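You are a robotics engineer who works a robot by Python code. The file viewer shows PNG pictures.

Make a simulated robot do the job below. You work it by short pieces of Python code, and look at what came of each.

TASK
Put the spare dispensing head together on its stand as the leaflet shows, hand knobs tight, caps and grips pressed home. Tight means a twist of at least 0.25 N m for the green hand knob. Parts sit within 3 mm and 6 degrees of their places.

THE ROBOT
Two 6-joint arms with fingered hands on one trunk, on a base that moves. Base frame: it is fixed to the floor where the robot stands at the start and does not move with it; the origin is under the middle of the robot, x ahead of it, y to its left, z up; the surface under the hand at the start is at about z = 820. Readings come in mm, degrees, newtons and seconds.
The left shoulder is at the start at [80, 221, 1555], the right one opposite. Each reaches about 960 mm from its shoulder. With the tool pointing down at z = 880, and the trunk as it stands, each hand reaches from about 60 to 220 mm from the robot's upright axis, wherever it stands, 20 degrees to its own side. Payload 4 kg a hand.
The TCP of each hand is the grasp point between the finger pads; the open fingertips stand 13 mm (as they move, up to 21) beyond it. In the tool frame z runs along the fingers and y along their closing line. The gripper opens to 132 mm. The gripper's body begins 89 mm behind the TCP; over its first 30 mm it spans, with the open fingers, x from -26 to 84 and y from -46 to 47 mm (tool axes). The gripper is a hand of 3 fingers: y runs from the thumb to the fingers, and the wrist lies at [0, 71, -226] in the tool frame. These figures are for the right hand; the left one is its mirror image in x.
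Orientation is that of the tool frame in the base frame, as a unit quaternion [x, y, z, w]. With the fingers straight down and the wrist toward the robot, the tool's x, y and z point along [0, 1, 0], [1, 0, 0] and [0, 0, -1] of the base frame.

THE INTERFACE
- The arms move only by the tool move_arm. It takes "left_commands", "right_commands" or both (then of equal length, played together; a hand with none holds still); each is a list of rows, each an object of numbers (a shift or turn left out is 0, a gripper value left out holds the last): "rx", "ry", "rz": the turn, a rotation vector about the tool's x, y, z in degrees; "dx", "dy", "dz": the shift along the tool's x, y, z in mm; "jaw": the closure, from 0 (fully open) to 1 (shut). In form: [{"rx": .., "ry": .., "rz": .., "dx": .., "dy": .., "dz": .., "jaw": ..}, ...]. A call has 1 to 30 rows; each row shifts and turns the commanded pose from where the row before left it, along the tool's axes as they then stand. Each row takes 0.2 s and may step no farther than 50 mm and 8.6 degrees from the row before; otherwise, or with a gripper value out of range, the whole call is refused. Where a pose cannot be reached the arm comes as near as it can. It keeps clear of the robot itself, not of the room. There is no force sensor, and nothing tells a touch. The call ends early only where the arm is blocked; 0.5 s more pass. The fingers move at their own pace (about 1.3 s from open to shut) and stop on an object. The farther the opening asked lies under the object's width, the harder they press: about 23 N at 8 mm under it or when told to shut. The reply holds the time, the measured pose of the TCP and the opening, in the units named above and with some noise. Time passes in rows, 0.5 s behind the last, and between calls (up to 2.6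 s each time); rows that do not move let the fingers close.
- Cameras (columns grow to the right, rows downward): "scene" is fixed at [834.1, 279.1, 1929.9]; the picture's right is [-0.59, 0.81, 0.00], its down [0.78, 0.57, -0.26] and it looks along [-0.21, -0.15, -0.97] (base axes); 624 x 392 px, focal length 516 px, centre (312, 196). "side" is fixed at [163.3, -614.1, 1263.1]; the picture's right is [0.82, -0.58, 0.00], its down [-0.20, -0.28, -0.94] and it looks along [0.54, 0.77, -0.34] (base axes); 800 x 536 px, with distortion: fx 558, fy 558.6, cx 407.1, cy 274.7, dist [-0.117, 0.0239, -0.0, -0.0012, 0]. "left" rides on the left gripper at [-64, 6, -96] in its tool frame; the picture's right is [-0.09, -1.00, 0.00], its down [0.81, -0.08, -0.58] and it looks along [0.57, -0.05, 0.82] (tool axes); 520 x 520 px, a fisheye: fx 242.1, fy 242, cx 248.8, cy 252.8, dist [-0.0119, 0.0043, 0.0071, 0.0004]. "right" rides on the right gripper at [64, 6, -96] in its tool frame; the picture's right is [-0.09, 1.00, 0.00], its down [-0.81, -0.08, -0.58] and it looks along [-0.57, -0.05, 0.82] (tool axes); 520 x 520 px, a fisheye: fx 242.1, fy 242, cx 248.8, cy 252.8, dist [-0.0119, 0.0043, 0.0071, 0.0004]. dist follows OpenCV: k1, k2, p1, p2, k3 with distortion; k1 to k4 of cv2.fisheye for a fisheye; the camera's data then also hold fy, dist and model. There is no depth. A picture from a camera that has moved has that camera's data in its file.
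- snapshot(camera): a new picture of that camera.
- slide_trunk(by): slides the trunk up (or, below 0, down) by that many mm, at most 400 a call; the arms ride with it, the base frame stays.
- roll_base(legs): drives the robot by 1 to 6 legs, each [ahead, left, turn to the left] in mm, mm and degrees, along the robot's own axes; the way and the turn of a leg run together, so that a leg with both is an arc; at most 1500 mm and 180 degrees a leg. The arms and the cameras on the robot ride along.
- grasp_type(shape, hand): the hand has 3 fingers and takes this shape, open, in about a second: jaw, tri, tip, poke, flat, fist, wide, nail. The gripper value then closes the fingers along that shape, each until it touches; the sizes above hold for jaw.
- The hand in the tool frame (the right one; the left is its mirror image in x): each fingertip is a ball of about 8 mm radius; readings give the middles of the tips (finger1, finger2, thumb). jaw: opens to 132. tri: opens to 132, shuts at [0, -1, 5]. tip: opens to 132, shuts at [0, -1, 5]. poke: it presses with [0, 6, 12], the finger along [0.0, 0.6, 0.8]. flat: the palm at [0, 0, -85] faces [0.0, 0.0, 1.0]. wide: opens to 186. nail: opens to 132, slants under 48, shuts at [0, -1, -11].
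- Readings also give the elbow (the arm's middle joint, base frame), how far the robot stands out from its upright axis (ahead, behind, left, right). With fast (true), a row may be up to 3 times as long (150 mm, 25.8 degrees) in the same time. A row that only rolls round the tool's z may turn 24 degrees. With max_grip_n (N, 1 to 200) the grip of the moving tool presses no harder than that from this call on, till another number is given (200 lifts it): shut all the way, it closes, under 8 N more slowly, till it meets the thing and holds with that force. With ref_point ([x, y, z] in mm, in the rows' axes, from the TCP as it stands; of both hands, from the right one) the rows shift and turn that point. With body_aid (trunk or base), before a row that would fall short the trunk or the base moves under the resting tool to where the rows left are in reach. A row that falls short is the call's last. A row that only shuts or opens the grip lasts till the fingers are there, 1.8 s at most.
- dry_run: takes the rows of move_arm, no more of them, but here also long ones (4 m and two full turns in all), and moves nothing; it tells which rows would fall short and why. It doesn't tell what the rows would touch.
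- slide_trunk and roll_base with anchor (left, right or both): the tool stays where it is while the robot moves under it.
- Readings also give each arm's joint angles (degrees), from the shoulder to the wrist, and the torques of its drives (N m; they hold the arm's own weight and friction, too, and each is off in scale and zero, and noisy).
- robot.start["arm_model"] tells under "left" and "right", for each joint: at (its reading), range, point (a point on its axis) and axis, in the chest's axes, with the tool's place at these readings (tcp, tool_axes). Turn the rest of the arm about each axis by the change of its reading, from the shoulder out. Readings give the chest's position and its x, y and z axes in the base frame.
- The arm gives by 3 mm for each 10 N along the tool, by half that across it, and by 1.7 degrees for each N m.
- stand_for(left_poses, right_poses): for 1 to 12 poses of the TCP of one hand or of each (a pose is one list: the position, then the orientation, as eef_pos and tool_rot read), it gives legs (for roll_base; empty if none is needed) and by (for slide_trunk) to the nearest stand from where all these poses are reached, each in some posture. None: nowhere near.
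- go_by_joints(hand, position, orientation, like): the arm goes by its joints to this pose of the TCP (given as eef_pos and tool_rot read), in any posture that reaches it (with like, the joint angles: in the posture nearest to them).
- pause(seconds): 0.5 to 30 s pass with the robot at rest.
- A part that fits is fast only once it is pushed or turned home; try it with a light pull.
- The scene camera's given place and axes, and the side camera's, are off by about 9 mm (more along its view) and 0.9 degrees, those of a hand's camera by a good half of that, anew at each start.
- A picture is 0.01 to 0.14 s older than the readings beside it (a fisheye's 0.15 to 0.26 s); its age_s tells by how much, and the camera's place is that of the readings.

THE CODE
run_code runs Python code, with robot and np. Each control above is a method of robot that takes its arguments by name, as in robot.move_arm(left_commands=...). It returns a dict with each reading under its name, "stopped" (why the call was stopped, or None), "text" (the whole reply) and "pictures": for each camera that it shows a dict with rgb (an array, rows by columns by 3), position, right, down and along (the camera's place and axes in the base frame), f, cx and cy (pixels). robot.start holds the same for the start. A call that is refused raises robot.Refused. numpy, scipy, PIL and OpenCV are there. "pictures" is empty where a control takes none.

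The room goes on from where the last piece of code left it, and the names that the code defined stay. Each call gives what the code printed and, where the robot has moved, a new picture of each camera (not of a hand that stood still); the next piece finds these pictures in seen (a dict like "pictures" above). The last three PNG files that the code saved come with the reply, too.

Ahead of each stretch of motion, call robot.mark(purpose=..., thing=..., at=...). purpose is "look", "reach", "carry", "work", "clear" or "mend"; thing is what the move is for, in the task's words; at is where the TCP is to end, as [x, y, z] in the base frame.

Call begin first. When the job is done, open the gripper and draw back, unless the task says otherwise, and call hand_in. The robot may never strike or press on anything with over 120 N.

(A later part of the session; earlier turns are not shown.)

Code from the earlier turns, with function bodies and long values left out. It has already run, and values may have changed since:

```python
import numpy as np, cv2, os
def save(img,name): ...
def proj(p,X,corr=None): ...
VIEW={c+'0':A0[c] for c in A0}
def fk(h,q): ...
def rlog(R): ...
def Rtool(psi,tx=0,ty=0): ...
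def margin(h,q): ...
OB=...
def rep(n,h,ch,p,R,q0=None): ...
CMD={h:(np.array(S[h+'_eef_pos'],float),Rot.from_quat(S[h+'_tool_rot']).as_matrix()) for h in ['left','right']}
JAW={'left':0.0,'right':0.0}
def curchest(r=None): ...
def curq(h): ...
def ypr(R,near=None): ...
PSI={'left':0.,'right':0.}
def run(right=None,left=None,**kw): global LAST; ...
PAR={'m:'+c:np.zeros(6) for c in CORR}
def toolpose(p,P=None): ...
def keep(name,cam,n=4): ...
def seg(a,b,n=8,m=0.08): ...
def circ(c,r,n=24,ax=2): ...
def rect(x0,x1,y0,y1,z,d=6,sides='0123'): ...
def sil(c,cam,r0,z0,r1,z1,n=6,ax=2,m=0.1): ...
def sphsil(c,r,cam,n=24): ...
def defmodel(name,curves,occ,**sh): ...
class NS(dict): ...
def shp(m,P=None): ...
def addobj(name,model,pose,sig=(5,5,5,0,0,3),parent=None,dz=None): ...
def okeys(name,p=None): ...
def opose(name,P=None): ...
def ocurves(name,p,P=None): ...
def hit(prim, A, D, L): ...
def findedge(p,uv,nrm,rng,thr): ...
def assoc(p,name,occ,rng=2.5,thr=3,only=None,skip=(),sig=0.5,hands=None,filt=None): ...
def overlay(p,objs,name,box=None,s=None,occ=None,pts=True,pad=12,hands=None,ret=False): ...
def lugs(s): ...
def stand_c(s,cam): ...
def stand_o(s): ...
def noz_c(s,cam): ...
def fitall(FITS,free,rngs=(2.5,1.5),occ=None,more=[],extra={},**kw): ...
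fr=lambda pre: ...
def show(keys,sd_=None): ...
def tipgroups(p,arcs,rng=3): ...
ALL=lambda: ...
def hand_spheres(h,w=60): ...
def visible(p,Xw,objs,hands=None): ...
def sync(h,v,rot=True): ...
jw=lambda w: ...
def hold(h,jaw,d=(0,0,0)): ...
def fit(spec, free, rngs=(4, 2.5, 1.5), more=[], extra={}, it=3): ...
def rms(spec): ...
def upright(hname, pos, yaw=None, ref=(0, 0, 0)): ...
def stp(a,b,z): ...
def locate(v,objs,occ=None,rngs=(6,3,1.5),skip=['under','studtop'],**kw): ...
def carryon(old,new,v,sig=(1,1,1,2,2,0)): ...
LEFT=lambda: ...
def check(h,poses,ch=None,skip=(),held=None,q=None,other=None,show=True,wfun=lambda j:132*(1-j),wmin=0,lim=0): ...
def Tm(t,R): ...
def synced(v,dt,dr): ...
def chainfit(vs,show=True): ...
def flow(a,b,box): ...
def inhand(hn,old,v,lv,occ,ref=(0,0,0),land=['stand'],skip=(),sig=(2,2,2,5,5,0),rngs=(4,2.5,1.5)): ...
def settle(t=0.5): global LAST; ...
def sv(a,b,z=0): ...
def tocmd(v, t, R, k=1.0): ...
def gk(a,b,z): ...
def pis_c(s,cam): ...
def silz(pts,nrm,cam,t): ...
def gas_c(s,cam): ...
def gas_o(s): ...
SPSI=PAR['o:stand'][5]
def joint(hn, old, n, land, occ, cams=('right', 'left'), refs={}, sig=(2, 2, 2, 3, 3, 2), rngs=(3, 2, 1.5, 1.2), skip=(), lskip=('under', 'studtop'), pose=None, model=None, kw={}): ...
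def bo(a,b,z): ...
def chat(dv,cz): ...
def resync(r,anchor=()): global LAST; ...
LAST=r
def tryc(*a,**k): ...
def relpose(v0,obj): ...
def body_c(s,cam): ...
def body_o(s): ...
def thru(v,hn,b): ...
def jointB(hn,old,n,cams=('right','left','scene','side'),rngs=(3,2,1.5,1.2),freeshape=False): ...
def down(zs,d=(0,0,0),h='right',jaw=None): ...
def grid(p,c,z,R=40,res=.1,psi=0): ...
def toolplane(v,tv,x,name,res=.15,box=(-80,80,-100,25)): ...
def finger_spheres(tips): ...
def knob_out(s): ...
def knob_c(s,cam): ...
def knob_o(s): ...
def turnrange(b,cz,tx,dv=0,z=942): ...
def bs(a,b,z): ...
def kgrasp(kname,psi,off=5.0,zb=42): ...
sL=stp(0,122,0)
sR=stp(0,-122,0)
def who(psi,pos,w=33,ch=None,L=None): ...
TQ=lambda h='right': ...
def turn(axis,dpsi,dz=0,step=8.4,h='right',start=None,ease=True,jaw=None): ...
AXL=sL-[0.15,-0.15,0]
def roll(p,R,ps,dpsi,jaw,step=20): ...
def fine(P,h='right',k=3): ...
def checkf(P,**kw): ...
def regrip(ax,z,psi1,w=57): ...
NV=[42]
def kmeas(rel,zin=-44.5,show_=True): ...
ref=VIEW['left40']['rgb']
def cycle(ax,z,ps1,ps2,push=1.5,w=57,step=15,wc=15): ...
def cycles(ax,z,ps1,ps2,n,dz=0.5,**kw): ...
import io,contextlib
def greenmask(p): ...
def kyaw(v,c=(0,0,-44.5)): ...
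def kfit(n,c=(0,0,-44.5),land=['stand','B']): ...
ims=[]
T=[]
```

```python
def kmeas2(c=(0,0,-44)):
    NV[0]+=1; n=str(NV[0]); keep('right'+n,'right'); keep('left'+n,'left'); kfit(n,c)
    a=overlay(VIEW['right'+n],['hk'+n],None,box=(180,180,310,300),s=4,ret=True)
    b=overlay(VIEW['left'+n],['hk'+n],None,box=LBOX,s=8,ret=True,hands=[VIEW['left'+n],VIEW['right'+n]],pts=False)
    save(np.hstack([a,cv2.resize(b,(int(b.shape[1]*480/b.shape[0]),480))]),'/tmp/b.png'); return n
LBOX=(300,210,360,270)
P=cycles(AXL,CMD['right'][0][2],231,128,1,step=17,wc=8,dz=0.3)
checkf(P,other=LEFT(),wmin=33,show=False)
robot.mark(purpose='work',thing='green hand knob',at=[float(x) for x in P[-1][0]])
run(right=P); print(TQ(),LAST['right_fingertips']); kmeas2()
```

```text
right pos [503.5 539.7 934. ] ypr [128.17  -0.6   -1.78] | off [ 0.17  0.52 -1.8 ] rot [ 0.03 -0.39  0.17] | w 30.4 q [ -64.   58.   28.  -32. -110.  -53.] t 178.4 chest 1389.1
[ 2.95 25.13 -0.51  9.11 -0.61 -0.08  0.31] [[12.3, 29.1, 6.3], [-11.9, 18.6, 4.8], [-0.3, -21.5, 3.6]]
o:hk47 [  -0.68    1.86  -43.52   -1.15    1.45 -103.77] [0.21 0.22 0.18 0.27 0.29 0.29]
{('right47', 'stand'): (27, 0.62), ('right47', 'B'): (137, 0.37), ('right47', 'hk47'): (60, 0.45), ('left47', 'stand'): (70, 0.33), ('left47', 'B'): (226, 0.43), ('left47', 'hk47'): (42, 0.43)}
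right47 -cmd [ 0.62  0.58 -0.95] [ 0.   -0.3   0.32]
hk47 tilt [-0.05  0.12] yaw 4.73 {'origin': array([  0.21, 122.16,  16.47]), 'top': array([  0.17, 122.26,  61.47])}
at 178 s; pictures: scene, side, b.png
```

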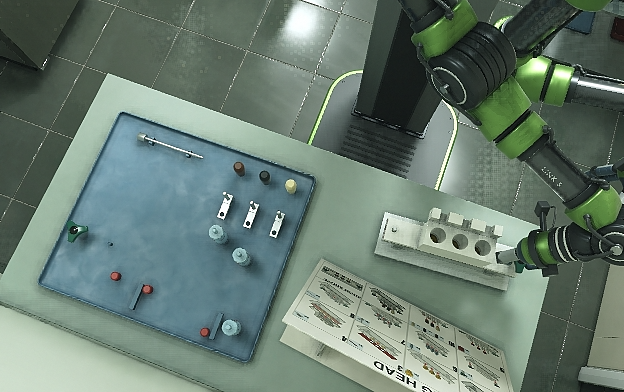

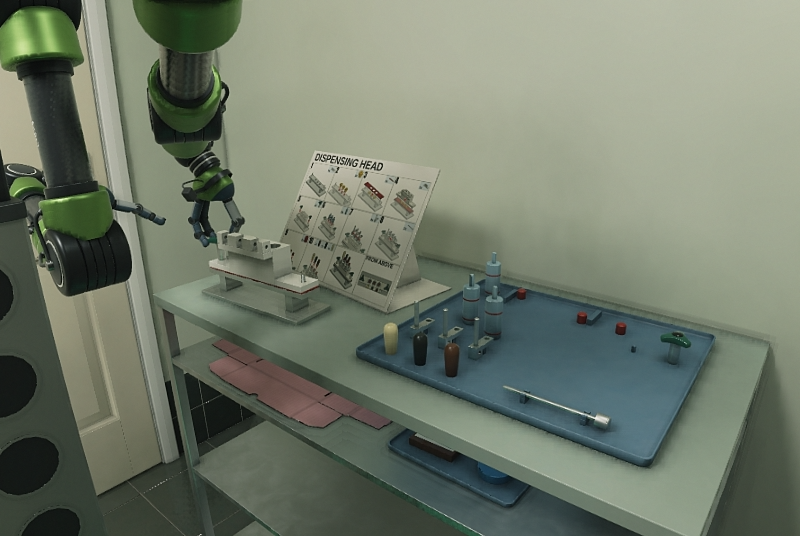

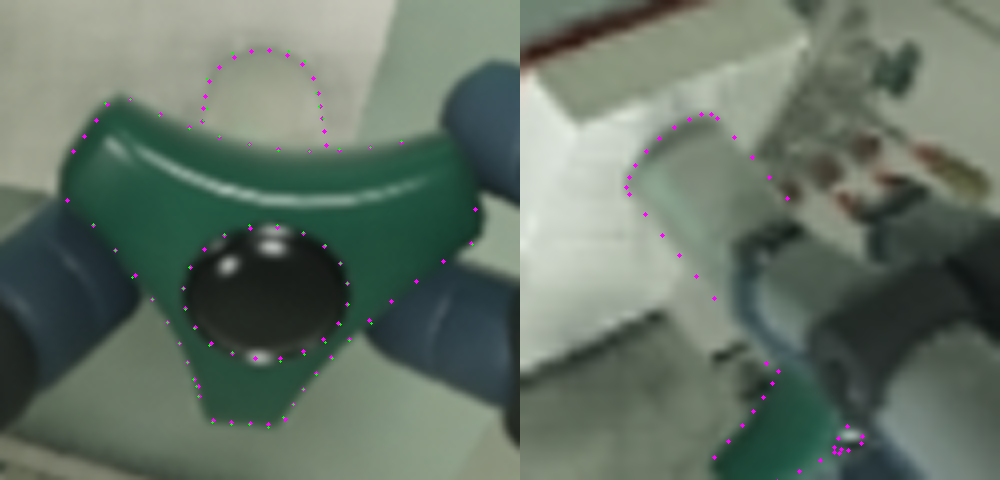

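```python
P=cycles(AXL,CMD['right'][0][2],231,128,2,step=19,wc=8,dz=0.4)
checkf(P,other=LEFT(),wmin=33,show=False)
robot.mark(purpose='work',thing='green hand knob',at=[float(x) for x in P[-1][0]])
run(right=P); print(TQ(),LAST['right_fingertips']); kmeas2()
```

```text
right pos [504.1 537.7 933.9] ypr [127.92  -0.38  -1.71] | off [ 0.77 -1.48 -1.1 ] rot [-0.19 -0.46 -0.09] | w 37.8 q [ -64.   58.   27.  -32. -110.  -53.] t 188.7 chest 1389.0
[ 0.63 23.92 -0.59  9.34  0.43  0.59  0.32] [[11.8, 27.9, 6.1], [-12.5, 21.4, 5.3], [0.2, -30.1, 3.3]]
o:hk48 [  2.22   1.67 -43.79   1.06   1.57 -71.07] [0.19 0.19 0.18 0.26 0.23 0.29]
{('right48', 'stand'): (28, 0.65), ('right48', 'B'): (137, 0.36), ('right48', 'hk48'): (66, 0.43), ('left48', 'stand'): (69, 0.34), ('left48', 'B'): (224, 0.42), ('left48', 'hk48'): (32, 0.47)}
right48 -cmd [ 1.26 -1.04 -0.22] [-0.22 -0.39  0.03]
hk48 tilt [ 0.48 -0.78] yaw 37.15 {'origin': array([ -0.45, 123.05,  16.15]), 'top': array([ -0.07, 122.44,  61.14])}
at 189 s; pictures: scene, right, side, b.png
```

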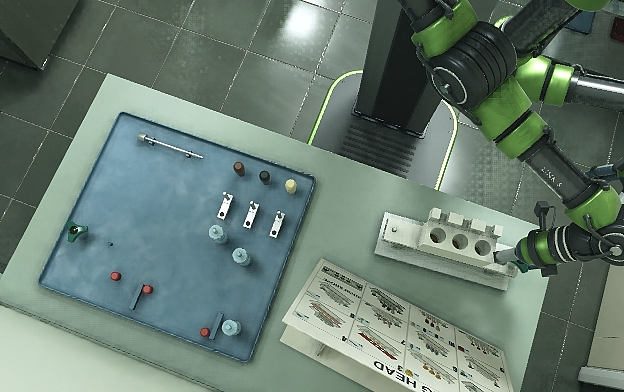

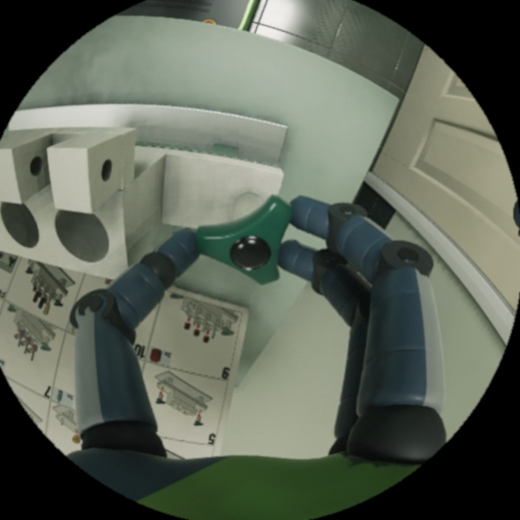

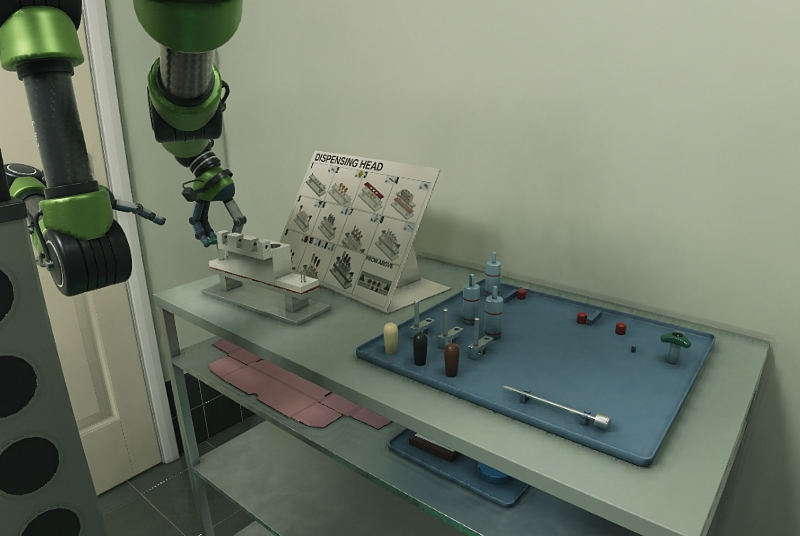

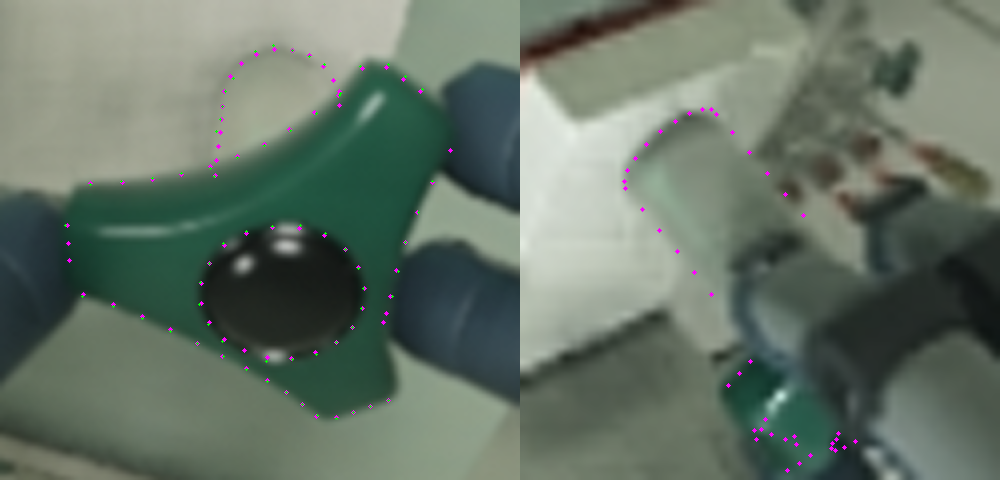

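```python
P=cycles(AXL,CMD['right'][0][2],231,156,1,step=12,wc=5,dz=0.2)
checkf(P,other=LEFT(),wmin=33,show=False)
robot.mark(purpose='work',thing='green hand knob',at=[float(x) for x in P[-1][0]])
run(right=P,max_grip_n=200); print(TQ(),LAST['right_fingertips']); kmeas2()
```

```text
right pos [504.9 538.6 933.3] ypr [156.33   0.46  -1.75] | off [ 1.57 -0.58 -1.5 ] rot [-0.12 -0.49  0.32] | w 34.3 q [ -65.   48.   48.  -40. -102.  -82.] t 194.4 chest 1390.7
[-0.27 22.41  0.21  8.93  0.13 -0.06  0.22] [[12.2, 19.3, 4.7], [-11.8, 21.3, 4.4], [-0.1, -27.2, 3.9]]
o:hk49 [   1.45    1.77  -44.31   -3.88    0.62 -176.41] [0.19 0.18 0.18 0.26 0.27 0.34]
{('right49', 'stand'): (19, 0.67), ('right49', 'B'): (120, 0.47), ('right49', 'hk49'): (53, 0.41), ('left49', 'stand'): (70, 0.37), ('left49', 'B'): (211, 0.42), ('left49', 'hk49'): (31, 0.43)}
right49 -cmd [ 1.37 -0.55 -0.61] [ 0.05 -0.3   1.13]
hk49 tilt [1.52 1.43] yaw -39.10 {'origin': array([ -0.16, 121.82,  15.02]), 'top': array([  1.03, 122.94,  59.99])}
at 194 s; pictures: scene, right, side, b.png
```

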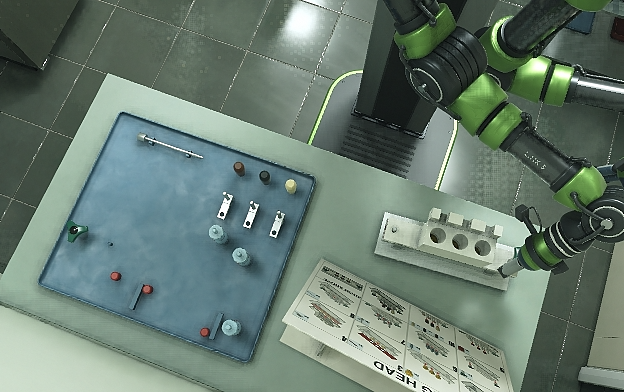

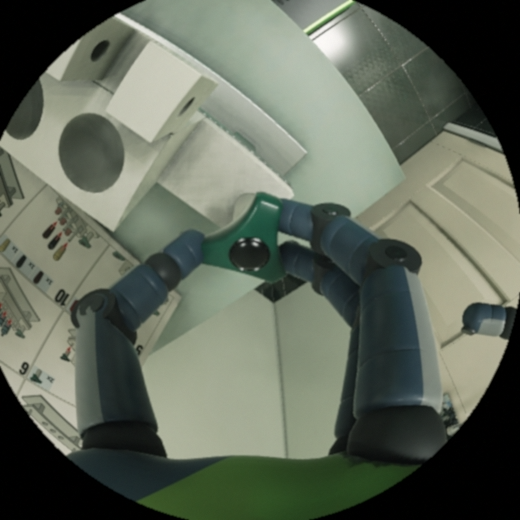

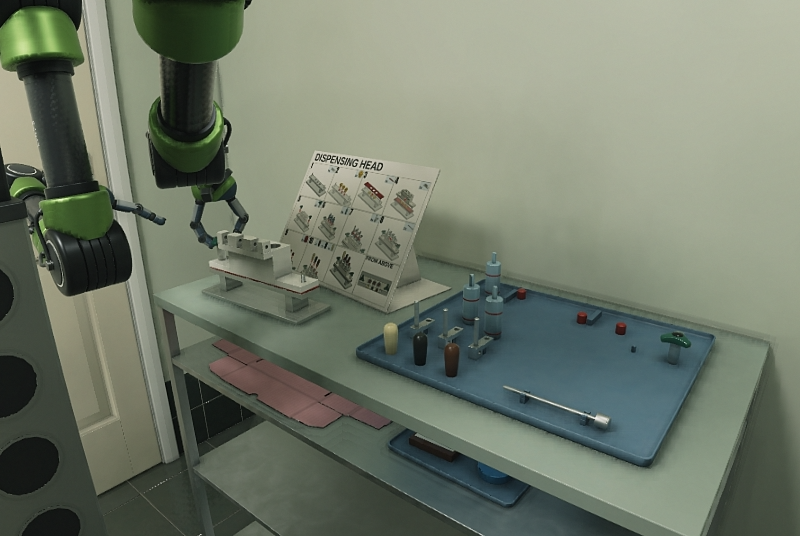

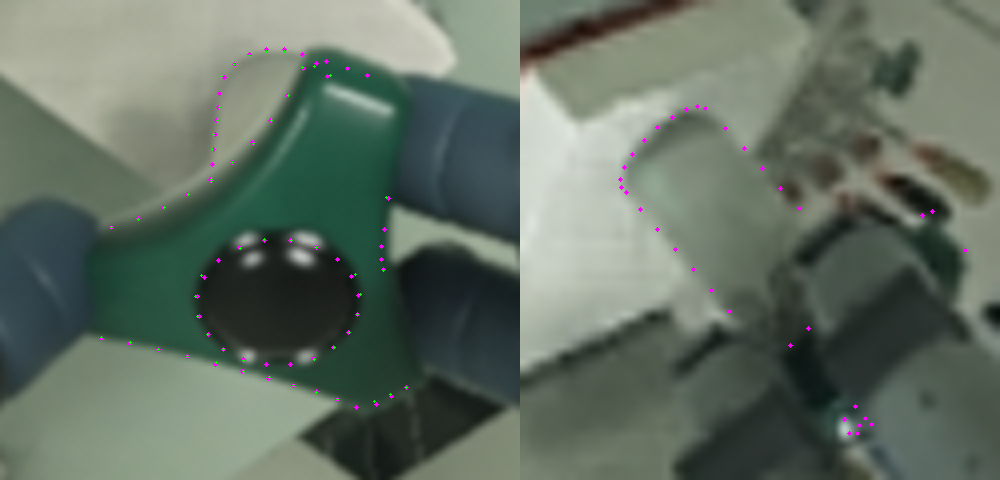

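```python
def kfit2(n,b=122,land=['stand','B'],z0=15.5,left=True):
    v='right'+n; y=kyaw(v,(1,1,-44)); t,R=toolpose(VIEW[v]); ps=ypr(R,PSI['right'])[0]
    nm='K'+n; addobj(nm,'knob',[0,b,z0,0,0,y+ps-SPSI],(.15,.15,2,.15,.15,10),'stand'); occ=land+[nm]
    ex={'v:'+v:(np.zeros(6),np.array([1.5,1.5,1.5,.2,.2,.3]))}; free=['v:'+v,'o:'+nm]
    sp=[(v,o,dict(occ=occ,hands=[VIEW[v]],skip=('under','studtop'))) for o in land+[nm]]
    if left:
        l='left'+n; ex['v:'+l]=(np.zeros(6),np.array([1.5,1.5,1.5,.15,.15,.15])); free.append('v:'+l)
        sp+=[(l,o,dict(occ=occ,hands=[VIEW[l],VIEW[v]],skip=('under','studtop'))) for o in land+[nm]]
    G,sd_=fit(sp,free,(6,4,3,2,1.5,1.2),extra=ex); t,R=toolpose(VIEW[v]); a=PAR['o:'+nm]; ps=ypr(R,PSI['right'])[0]
    rot=np.degrees(rlog(R@VIEW[v]['cmd'][1].T))
    print(n,'knob z %.2f yaw %.1f | offset to hand %.1f | hand-cmd'%(a[2],a[5]%120,(a[5]+SPSI-ps)%120),t-VIEW[v]['cmd'][0],rot); return nm
def kmeas3(**kw):
    NV[0]+=1; n=str(NV[0]); keep('right'+n,'right'); keep('left'+n,'left'); nm=kfit2(n,**kw)
    overlay(VIEW['right'+n],[nm],'/tmp/b.png',box=(170,170,320,310),s=5); return n
for n in ('41','43','44','45','46','47','48','49'): kfit2(n,z0=17.5 if int(n)<47 else 15.5)
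p,R=CMD['right']; P=roll(p,R,PSI['right'],-28,JAW['right'],8)
robot.mark(purpose='work',thing='green hand knob',at=[float(x) for x in p])
run(right=P); print(TQ(),LAST['right_fingertips']); kmeas3()
```

```text
41 knob z 19.37 yaw 108.2 | offset to hand 119.9 | hand-cmd [-0.18 -0.09  0.5 ] [0.01 0.01 0.06]
43 knob z 19.06 yaw 4.3 | offset to hand 15.9 | hand-cmd [ 0.19  0.39 -0.73] [-0.24 -0.51  0.22]
44 knob z 18.48 yaw 16.9 | offset to hand 28.5 | hand-cmd [ 0.79  0.29 -0.54] [-0.05 -0.22  0.29]
45 knob z 18.15 yaw 55.0 | offset to hand 66.4 | hand-cmd [ 1.21 -1.26 -0.63] [-0.44 -0.49  0.4 ]
46 knob z 17.16 yaw 108.4 | offset to hand 119.4 | hand-cmd [-0.07  0.67 -1.  ] [-0.27 -0.47  0.73]
47 knob z 16.49 yaw 4.8 | offset to hand 16.3 | hand-cmd [ 0.59  0.55 -1.01] [-0.02 -0.28  0.35]
48 knob z 16.08 yaw 36.7 | offset to hand 48.5 | hand-cmd [ 1.36 -1.08 -0.27] [-0.22 -0.4  -0.  ]
49 knob z 15.57 yaw 80.9 | offset to hand 63.4 | hand-cmd [ 1.22 -0.58 -0.78] [ 0.01 -0.35  1.3 ]
right pos [502.8 539.  933.5] ypr [128.07  -0.13  -1.38] | off [-0.53 -0.18 -1.3 ] rot [-0.58 -0.36  0.06] | w 34.3 q [ -64.   59.   25.  -32. -109.  -52.] t 196.0 chest 1390.3
[-0.24 24.92 -0.31  8.97  0.43  0.89  0.46] [[12.2, 19.3, 4.7], [-11.8, 21.3, 4.4], [-0.1, -27.2, 3.9]]
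50 knob z 15.69 yaw 52.0 | offset to hand 63.4 | hand-cmd [ 0.76 -0.96 -0.82] [-0.27 -0.38  0.38]
/tmp/b.png right50 box [170, 170, 320, 310] s 5
at 196 s; pictures: scene, right, side, b.png
```

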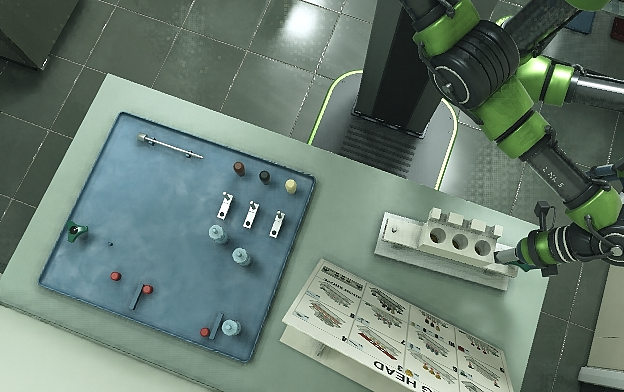

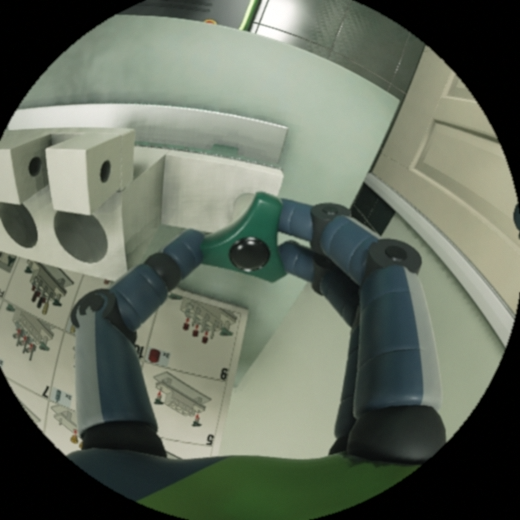

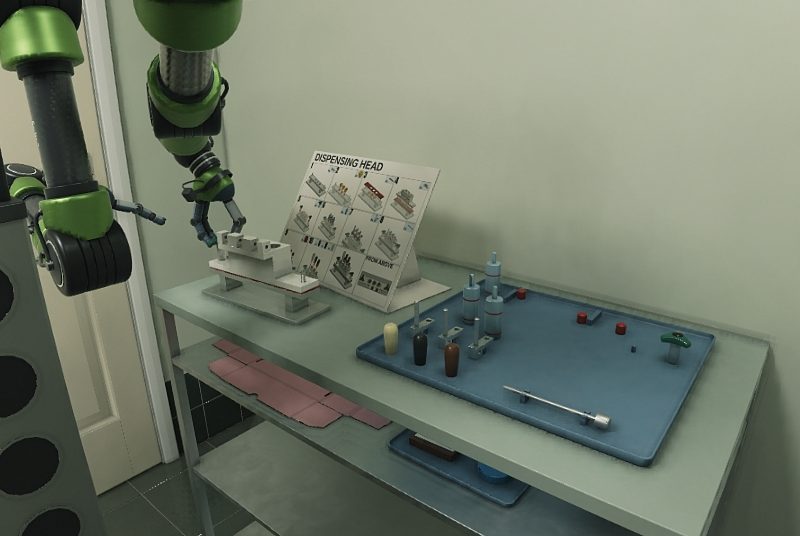

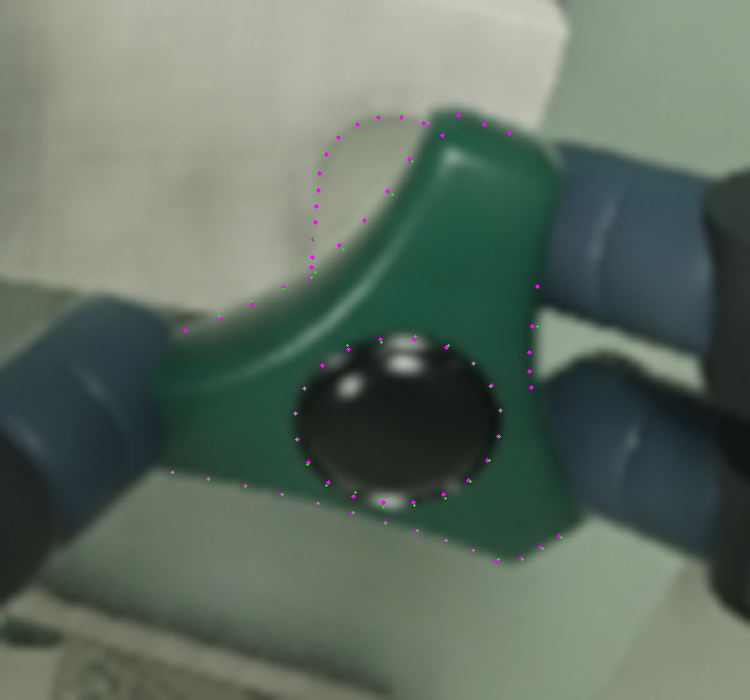

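```python
P=cycles(AXL,CMD['right'][0][2],190,128,1,step=10,wc=5,dz=0.1)
checkf(P,other=LEFT(),wmin=33,show=False)
robot.mark(purpose='work',thing='green hand knob',at=[float(x) for x in P[-1][0]])
run(right=P); print(TQ(),LAST['right_fingertips']); kmeas3()
```

```text
right pos [502.4 541.5 932.7] ypr [128.32  -0.27  -1.67] | off [-0.93  2.32 -2.  ] rot [-0.29 -0.5   0.31] | w 29.9 q [ -64.   59.   27.  -32. -109.  -53.] t 201.6 chest 1389.7
[ 1.32 24.78 -1.03  8.69 -0.49 -0.66  0.19] [[12.3, 27.8, 5.6], [-12.2, 21.2, 3.8], [0.4, -20.1, 3.0]]
51 knob z 15.55 yaw 112.1 | offset to hand 3.4 | hand-cmd [ 0.08  0.96 -1.17] [-0.28 -0.34  0.56]
/tmp/b.png right51 box [170, 170, 320, 310] s 5
at 202 s; pictures: scene, right, side, b.png
```

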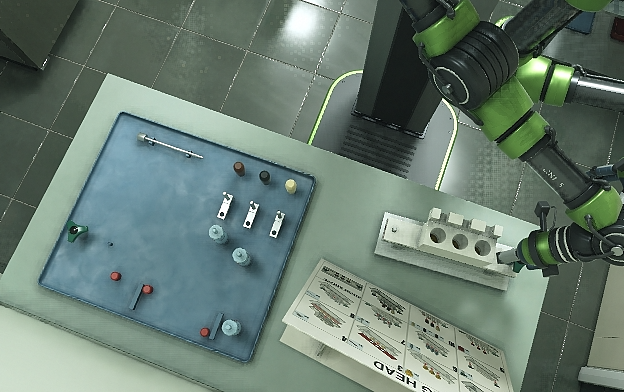

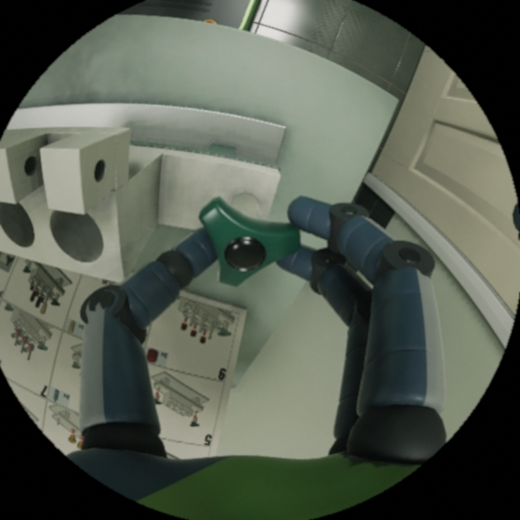

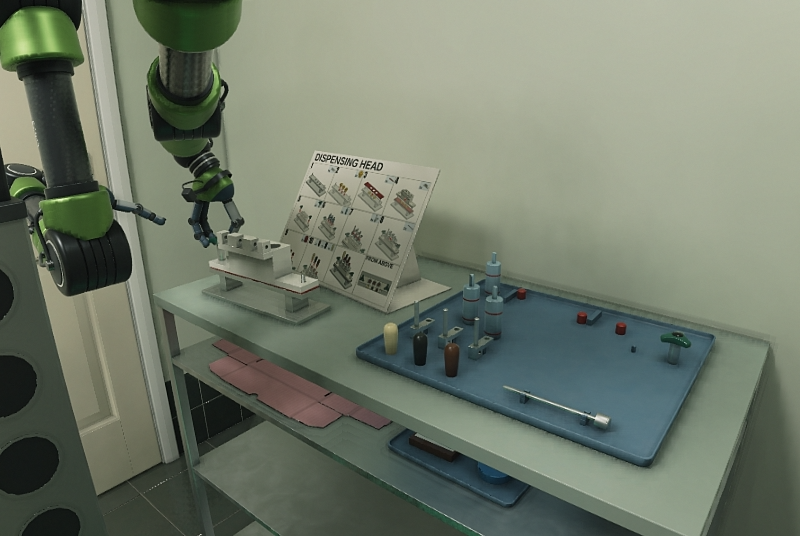

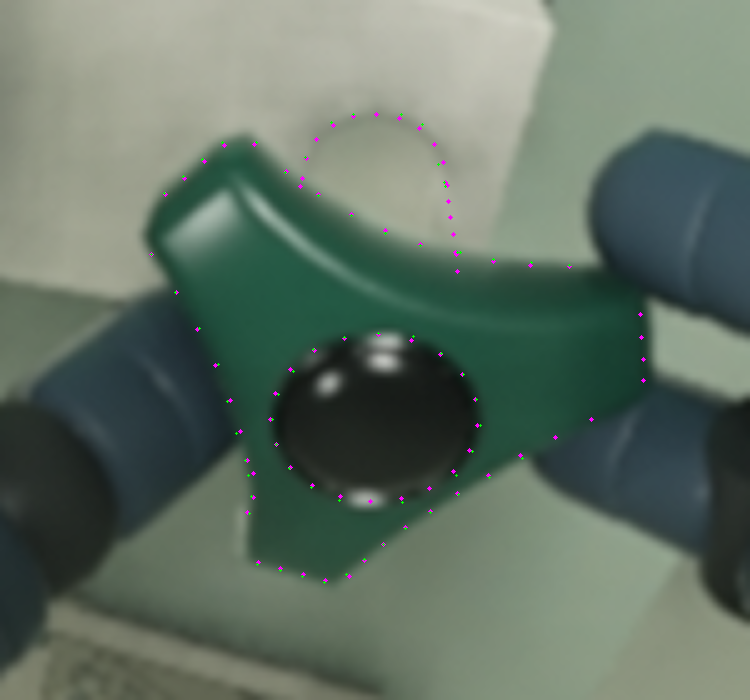

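```python
P=cycles(AXL,CMD['right'][0][2],231,181,1,step=9,wc=5,dz=0.1)
checkf(P,other=LEFT(),wmin=33,show=False)
robot.mark(purpose='work',thing='green hand knob',at=[float(x) for x in P[-1][0]])
run(right=P); print(TQ(),LAST['right_fingertips']); kmeas3()
```

```text
right pos [502.9 541.  934.5] ypr [181.78   1.07  -1.36] | off [-0.43  1.82 -0.1 ] rot [-0.15 -0.4   0.78] | w 29.3 q [ -65.   41.   61.  -40.  -90. -105.] t 206.7 chest 1389.7
[ 0.73 20.   -0.4   8.49 -0.56 -0.8   0.29] [[12.6, 29.1, 5.9], [-11.3, 15.0, 3.6], [0.6, -22.7, 4.4]]
52 knob z 15.79 yaw 67.3 | offset to hand 24.6 | hand-cmd [ 0.17  1.04 -0.18] [-0.19 -0.32  1.57]
/tmp/b.png right52 box [170, 170, 320, 310] s 5
at 207 s; pictures: scene, right, side, b.png
```

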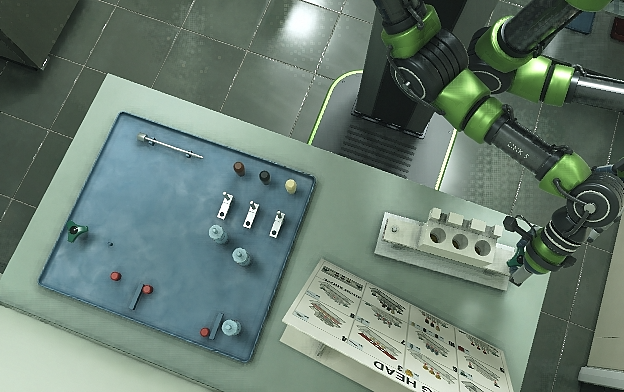

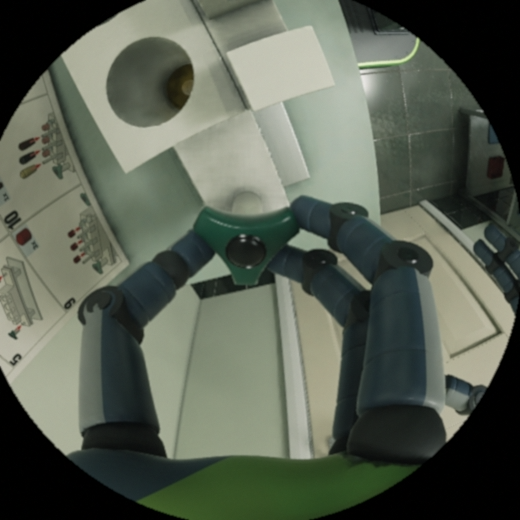

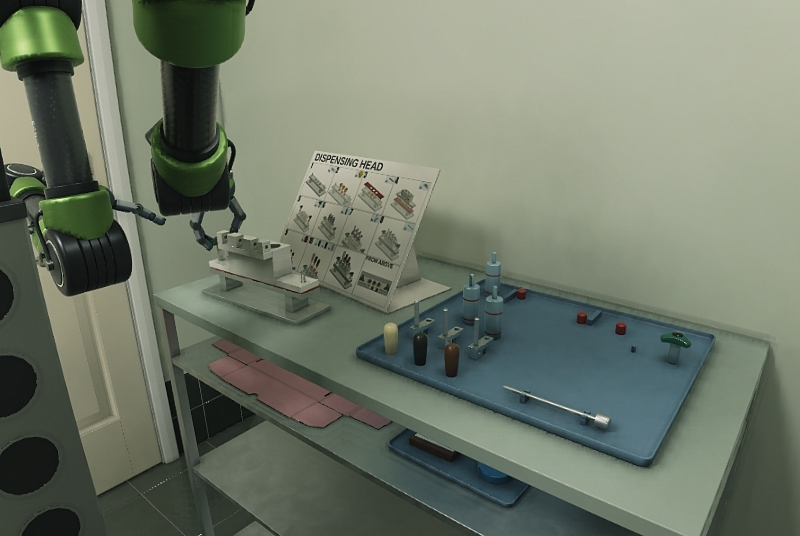

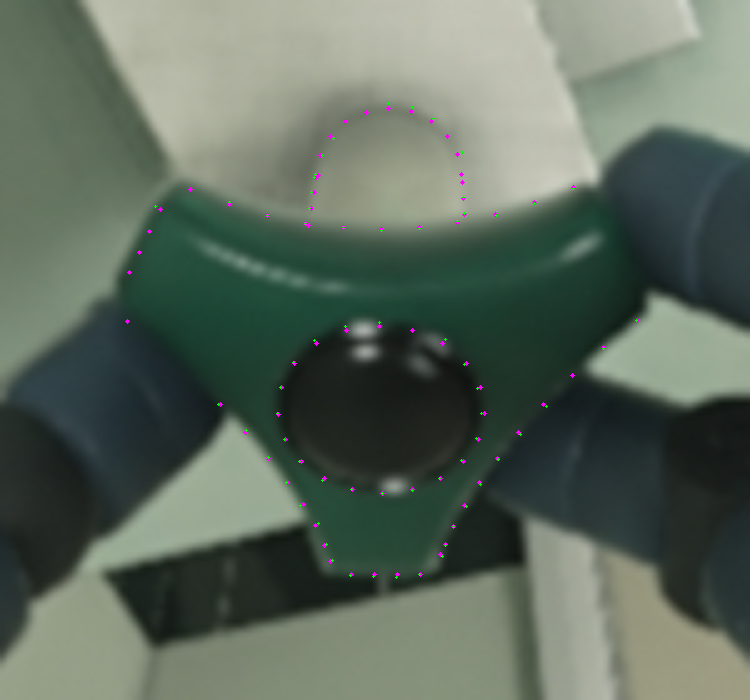

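```python
p,R=CMD['right']; P=roll(p,R,PSI['right'],-14,JAW['right'],5)
robot.mark(purpose='work',thing='green hand knob',at=[float(x) for x in p])
run(right=P); print(TQ(),LAST['right_fingertips']); kmeas3()
```

```text
right pos [503.2 540.9 934.4] ypr [167.91   0.4   -1.59] | off [-0.13  1.72 -0.2 ] rot [-0.08 -0.1   0.91] | w 29.5 q [-65.  44.  54. -41. -97. -92.] t 208.1 chest 1389.7
[ 1.78 20.52 -0.49  8.59 -0.31 -0.91  0.41] [[12.6, 29.1, 5.9], [-11.2, 15.6, 3.8], [-0.2, -23.3, 3.6]]
53 knob z 15.60 yaw 51.9 | offset to hand 23.6 | hand-cmd [0.44 1.   0.1 ] [-0.13 -0.1   1.17]
/tmp/b.png right53 box [170, 170, 320, 310] s 5
at 208 s; pictures: scene, right, side, b.png
```

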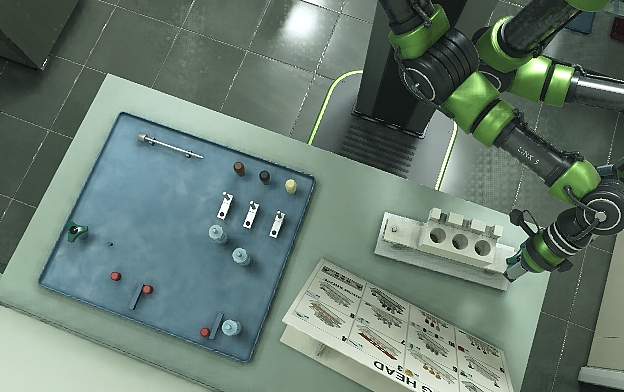

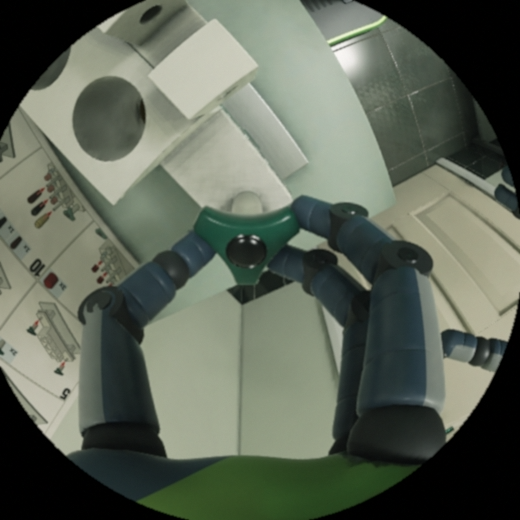

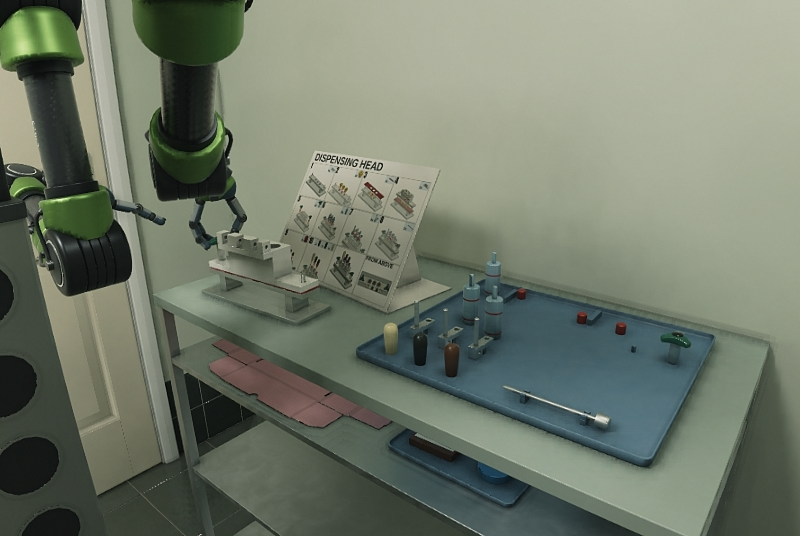

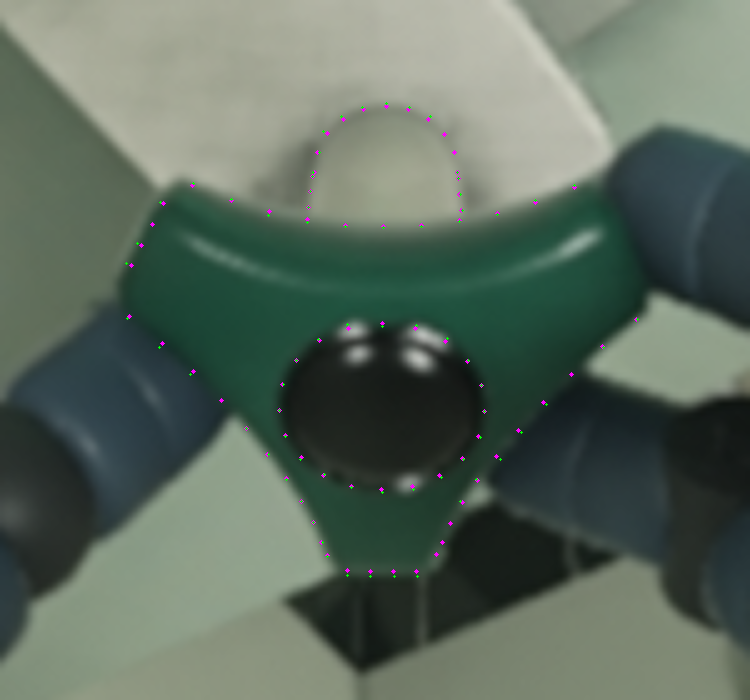

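```python
p,R=CMD['right']; P=roll(p,R,PSI['right'],-39,JAW['right'],7)
robot.mark(purpose='work',thing='green hand knob',at=[float(x) for x in p])
run(right=P); print(TQ(),LAST['right_fingertips'],LAST['right_joint angles']); kmeas3()
```

```text
right pos [504.  539.4 935.2] ypr [129.41  -0.51  -1.64] | off [0.67 0.22 0.6 ] rot [-0.12 -0.34  1.4 ] | w 29.5 q [ -64.   58.   29.  -32. -110.  -54.] t 210.2 chest 1389.7
[ 0.49 22.23 -0.52  8.62  0.58 -1.05  0.42] [[12.6, 29.1, 5.9], [-11.2, 15.6, 3.8], [-0.2, -23.3, 3.6]] [-63.8, 57.6, 0.0, 28.8, -32.4, -109.7, -54.5]
54 knob z 15.61 yaw 15.0 | offset to hand 25.1 | hand-cmd [0.92 0.59 0.48] [-0.28 -0.21  1.67]
/tmp/b.png right54 box [170, 170, 320, 310] s 5
at 210 s; pictures: scene, right, side, b.png
```

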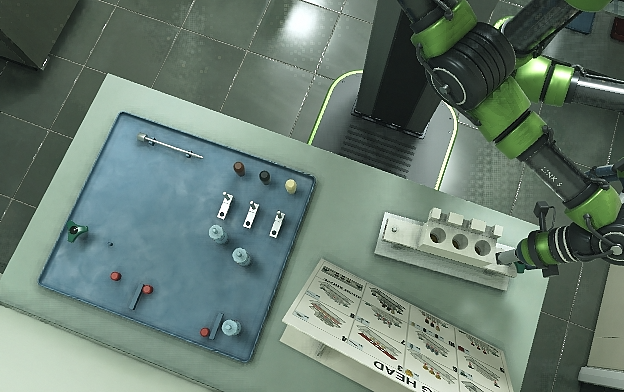

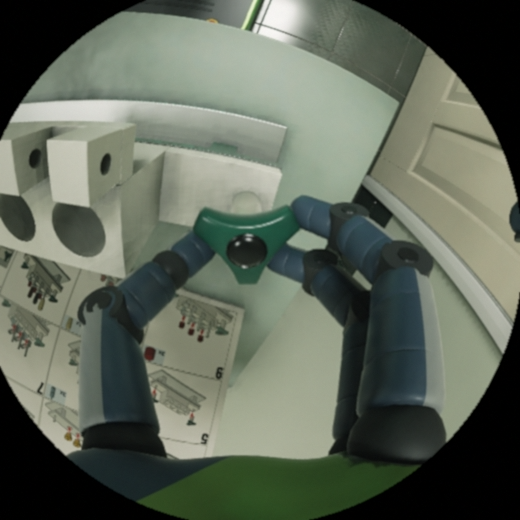

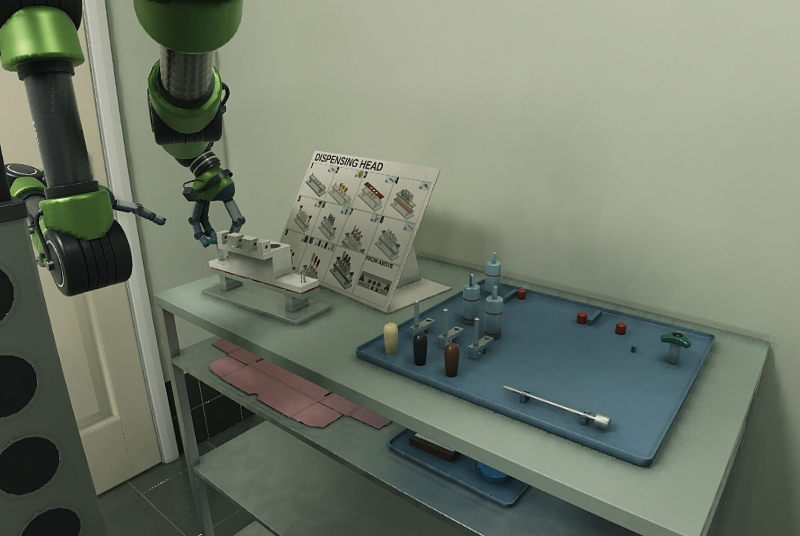

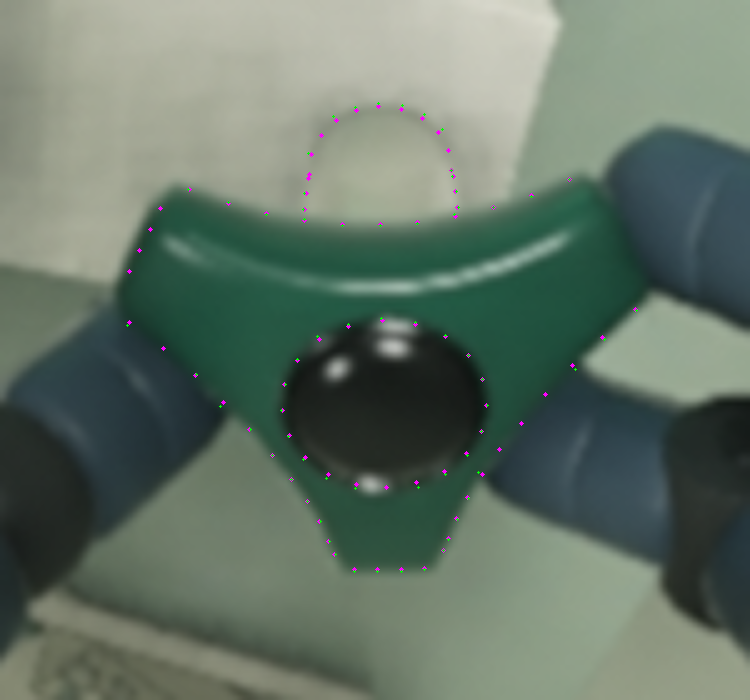

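```python
a=TQ(); robot.mark(purpose='clear',thing='green hand knob',at=[float(x) for x in CMD['right'][0]])
run(right=hold('right',jw(57))); print(TQ(),TQ()-a); kmeas3()
```

```text
right pos [503.4 540.4 935.2] ypr [128.28  -0.78  -1.6 ] | off [0.07 1.22 0.6 ] rot [ 0.06 -0.14  0.28] | w 57.6 q [ -64.   58.   28.  -32. -110.  -53.] t 211.6 chest 1389.7
[ 1.46 22.65 -0.93  9.1  -0.42 -0.37  0.16] [ 0.97  0.42 -0.41  0.48 -1.    0.68 -0.26]
55 knob z 15.82 yaw 15.4 | offset to hand 27.1 | hand-cmd [-0.5   1.07  0.23] [0.08 0.02 0.2 ]
/tmp/b.png right55 box [170, 170, 320, 310] s 5
at 212 s; pictures: scene, right, side, b.png
```

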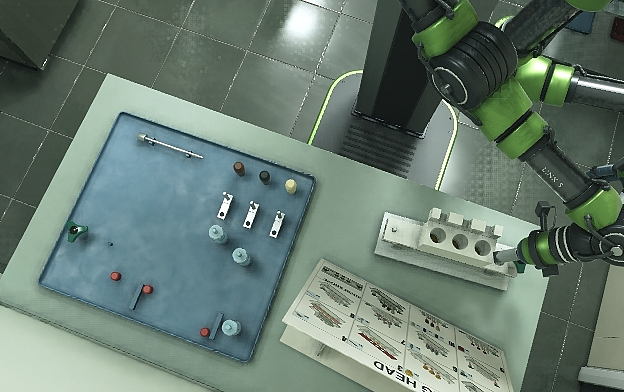

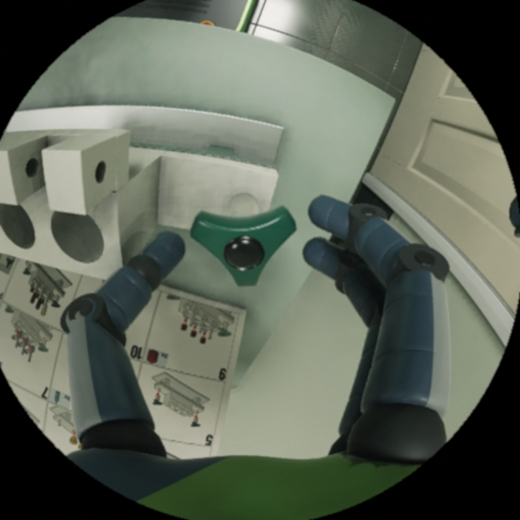

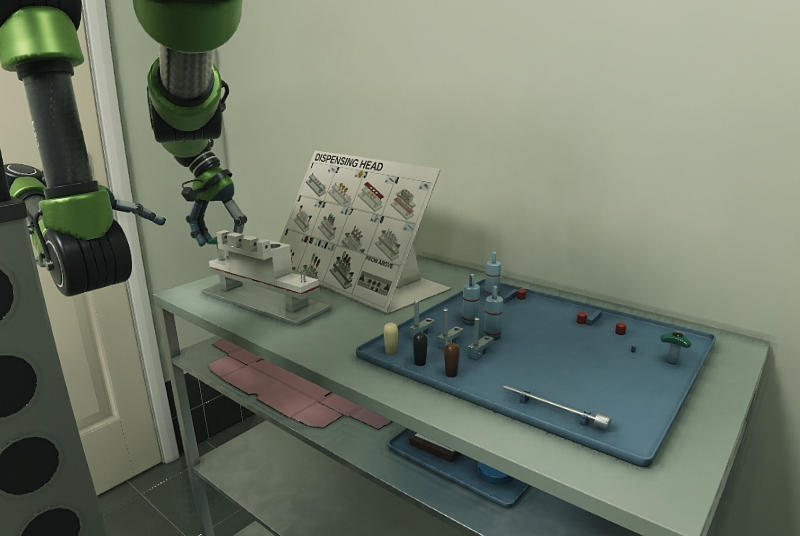

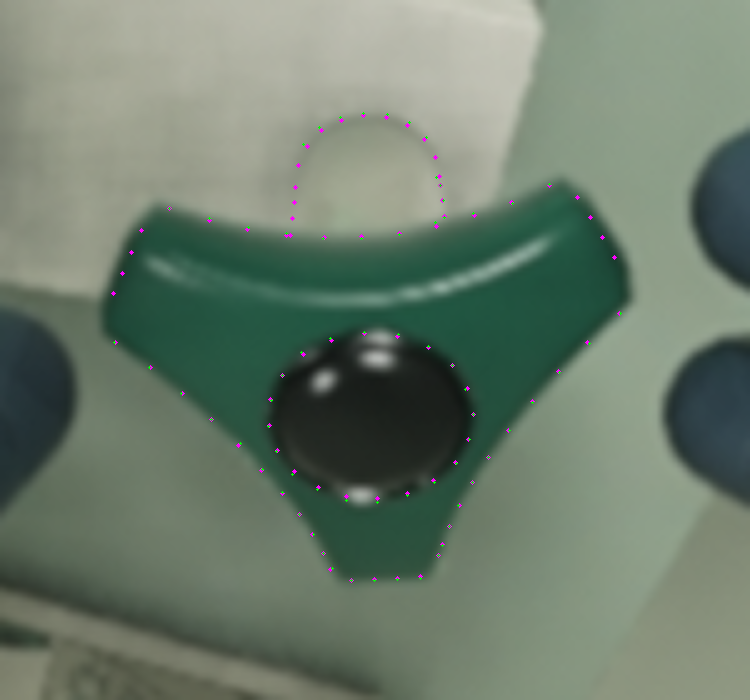

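```python
def wrench(dtq,dpos,drot,h='right'):
    # load on the hand (N, N m, base axes) from drive-torque change and the arm's give (loaded minus free)
    c,Rc=curchest(); t,R,pts,axs=fk(h,curq(h)); J=np.vstack([np.cross(axs,t-pts).T/1000,axs.T]); J=np.vstack([Rc@J[:3],Rc@J[3:]])
    d=np.array(dtq)[[0,1,3,4,5,6]]; sg=np.array([.7,1.,.6,.25,.25,.12])
    A1=-J.T/sg[:,None]; b1=d/sg
    C=np.diag([.15,.15,.3,1.7,1.7,1.7]); s2=np.array([.4,.4,.4,.25,.25,.25]); A2=C/s2[:,None]; b2=np.r_[dpos,drot]/s2
    for nm,A,b in (('torques',A1,b1),('give',A2,b2),('both',np.vstack([A1,A2]),np.r_[b1,b2])):
        x=np.linalg.lstsq(A,b,rcond=None)[0]; print(nm,x.round(2),'sd',np.sqrt(np.diag(np.linalg.inv(A.T@A))).round(2))
wrench(-np.array([0.97,0.42,-0.41,0.48,-1.,0.68,-0.26]),[1.1,-0.7,0.15],[-.3,-.2,1.3])
```

```text
torques [ 2.26 -3.35  1.23  0.88 -0.39  1.02] sd [ 3.17 15.15  4.5   3.61  0.57  0.87]
give [ 7.33 -4.67  0.5  -0.18 -0.12  0.76] sd [2.67 2.67 1.33 0.15 0.15 0.15]
both [ 3.7   0.36  0.35 -0.12 -0.13  0.76] sd [0.8  0.97 0.93 0.14 0.13 0.11]
at 212 s; pictures: none, as the robot has not moved
```

```python
OB.pop('studL',None); OB['kL']=('c',sL.copy(),25.5,927,941); OB['kLh']=('c',sL.copy(),9,890,930)
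for cz in (1390,1420,1450,1500,1570):
    print(cz,[ (tx,turnrange(-122,cz,tx)) for tx in (0,)])
print(margin('right',curq('right')))
for ps in (230,220,210,200,190,180,170,160,150):
    rep(ps,'right',curchest(),sR+[0,0,62],Rtool(ps))
```

```text
1390 [(0, [(-110, -40), (150, 225), (250, 255)])]
1420 [(0, [(-115, -35), (145, 225), (245, 255)])]
1450 [(0, [(-115, -30), (140, 225), (245, 255)])]
1500 [(0, [(-115, -20), (130, 225), (245, 255)])]
1570 [(0, [(-115, 5), (105, 225), (245, 255)])]
[ 43.3  65.8  25.6 132.5   5.3 118.9]
230 [ -41.    7.  113.   -4.  -80. -174.] err 0.0 margin -2
220 [ -43.    7.  113.  -12.  -82. -164.] err 0.0 margin 8
210 [ -45.    8.  112.  -19.  -84. -154.] err 0.0 margin 18
200 [ -46.    9.  111.  -25.  -88. -145.] err 0.0 margin 27
190 [ -47.   10.  109.  -30.  -92. -136.] err 0.0 margin 23
180 [ -48.   12.  107.  -35.  -97. -128.] err 0.0 margin 18
170 [ -49.   13.  105.  -39. -102. -120.] err 0.0 margin 13
160 [ -49.   15.  102.  -42. -107. -112.] err 0.0 margin 8
150 [ -49.   17.  100.  -44. -113. -105.] err 0.0 margin 2
at 212 s; pictures: none, as the robot has not moved
```

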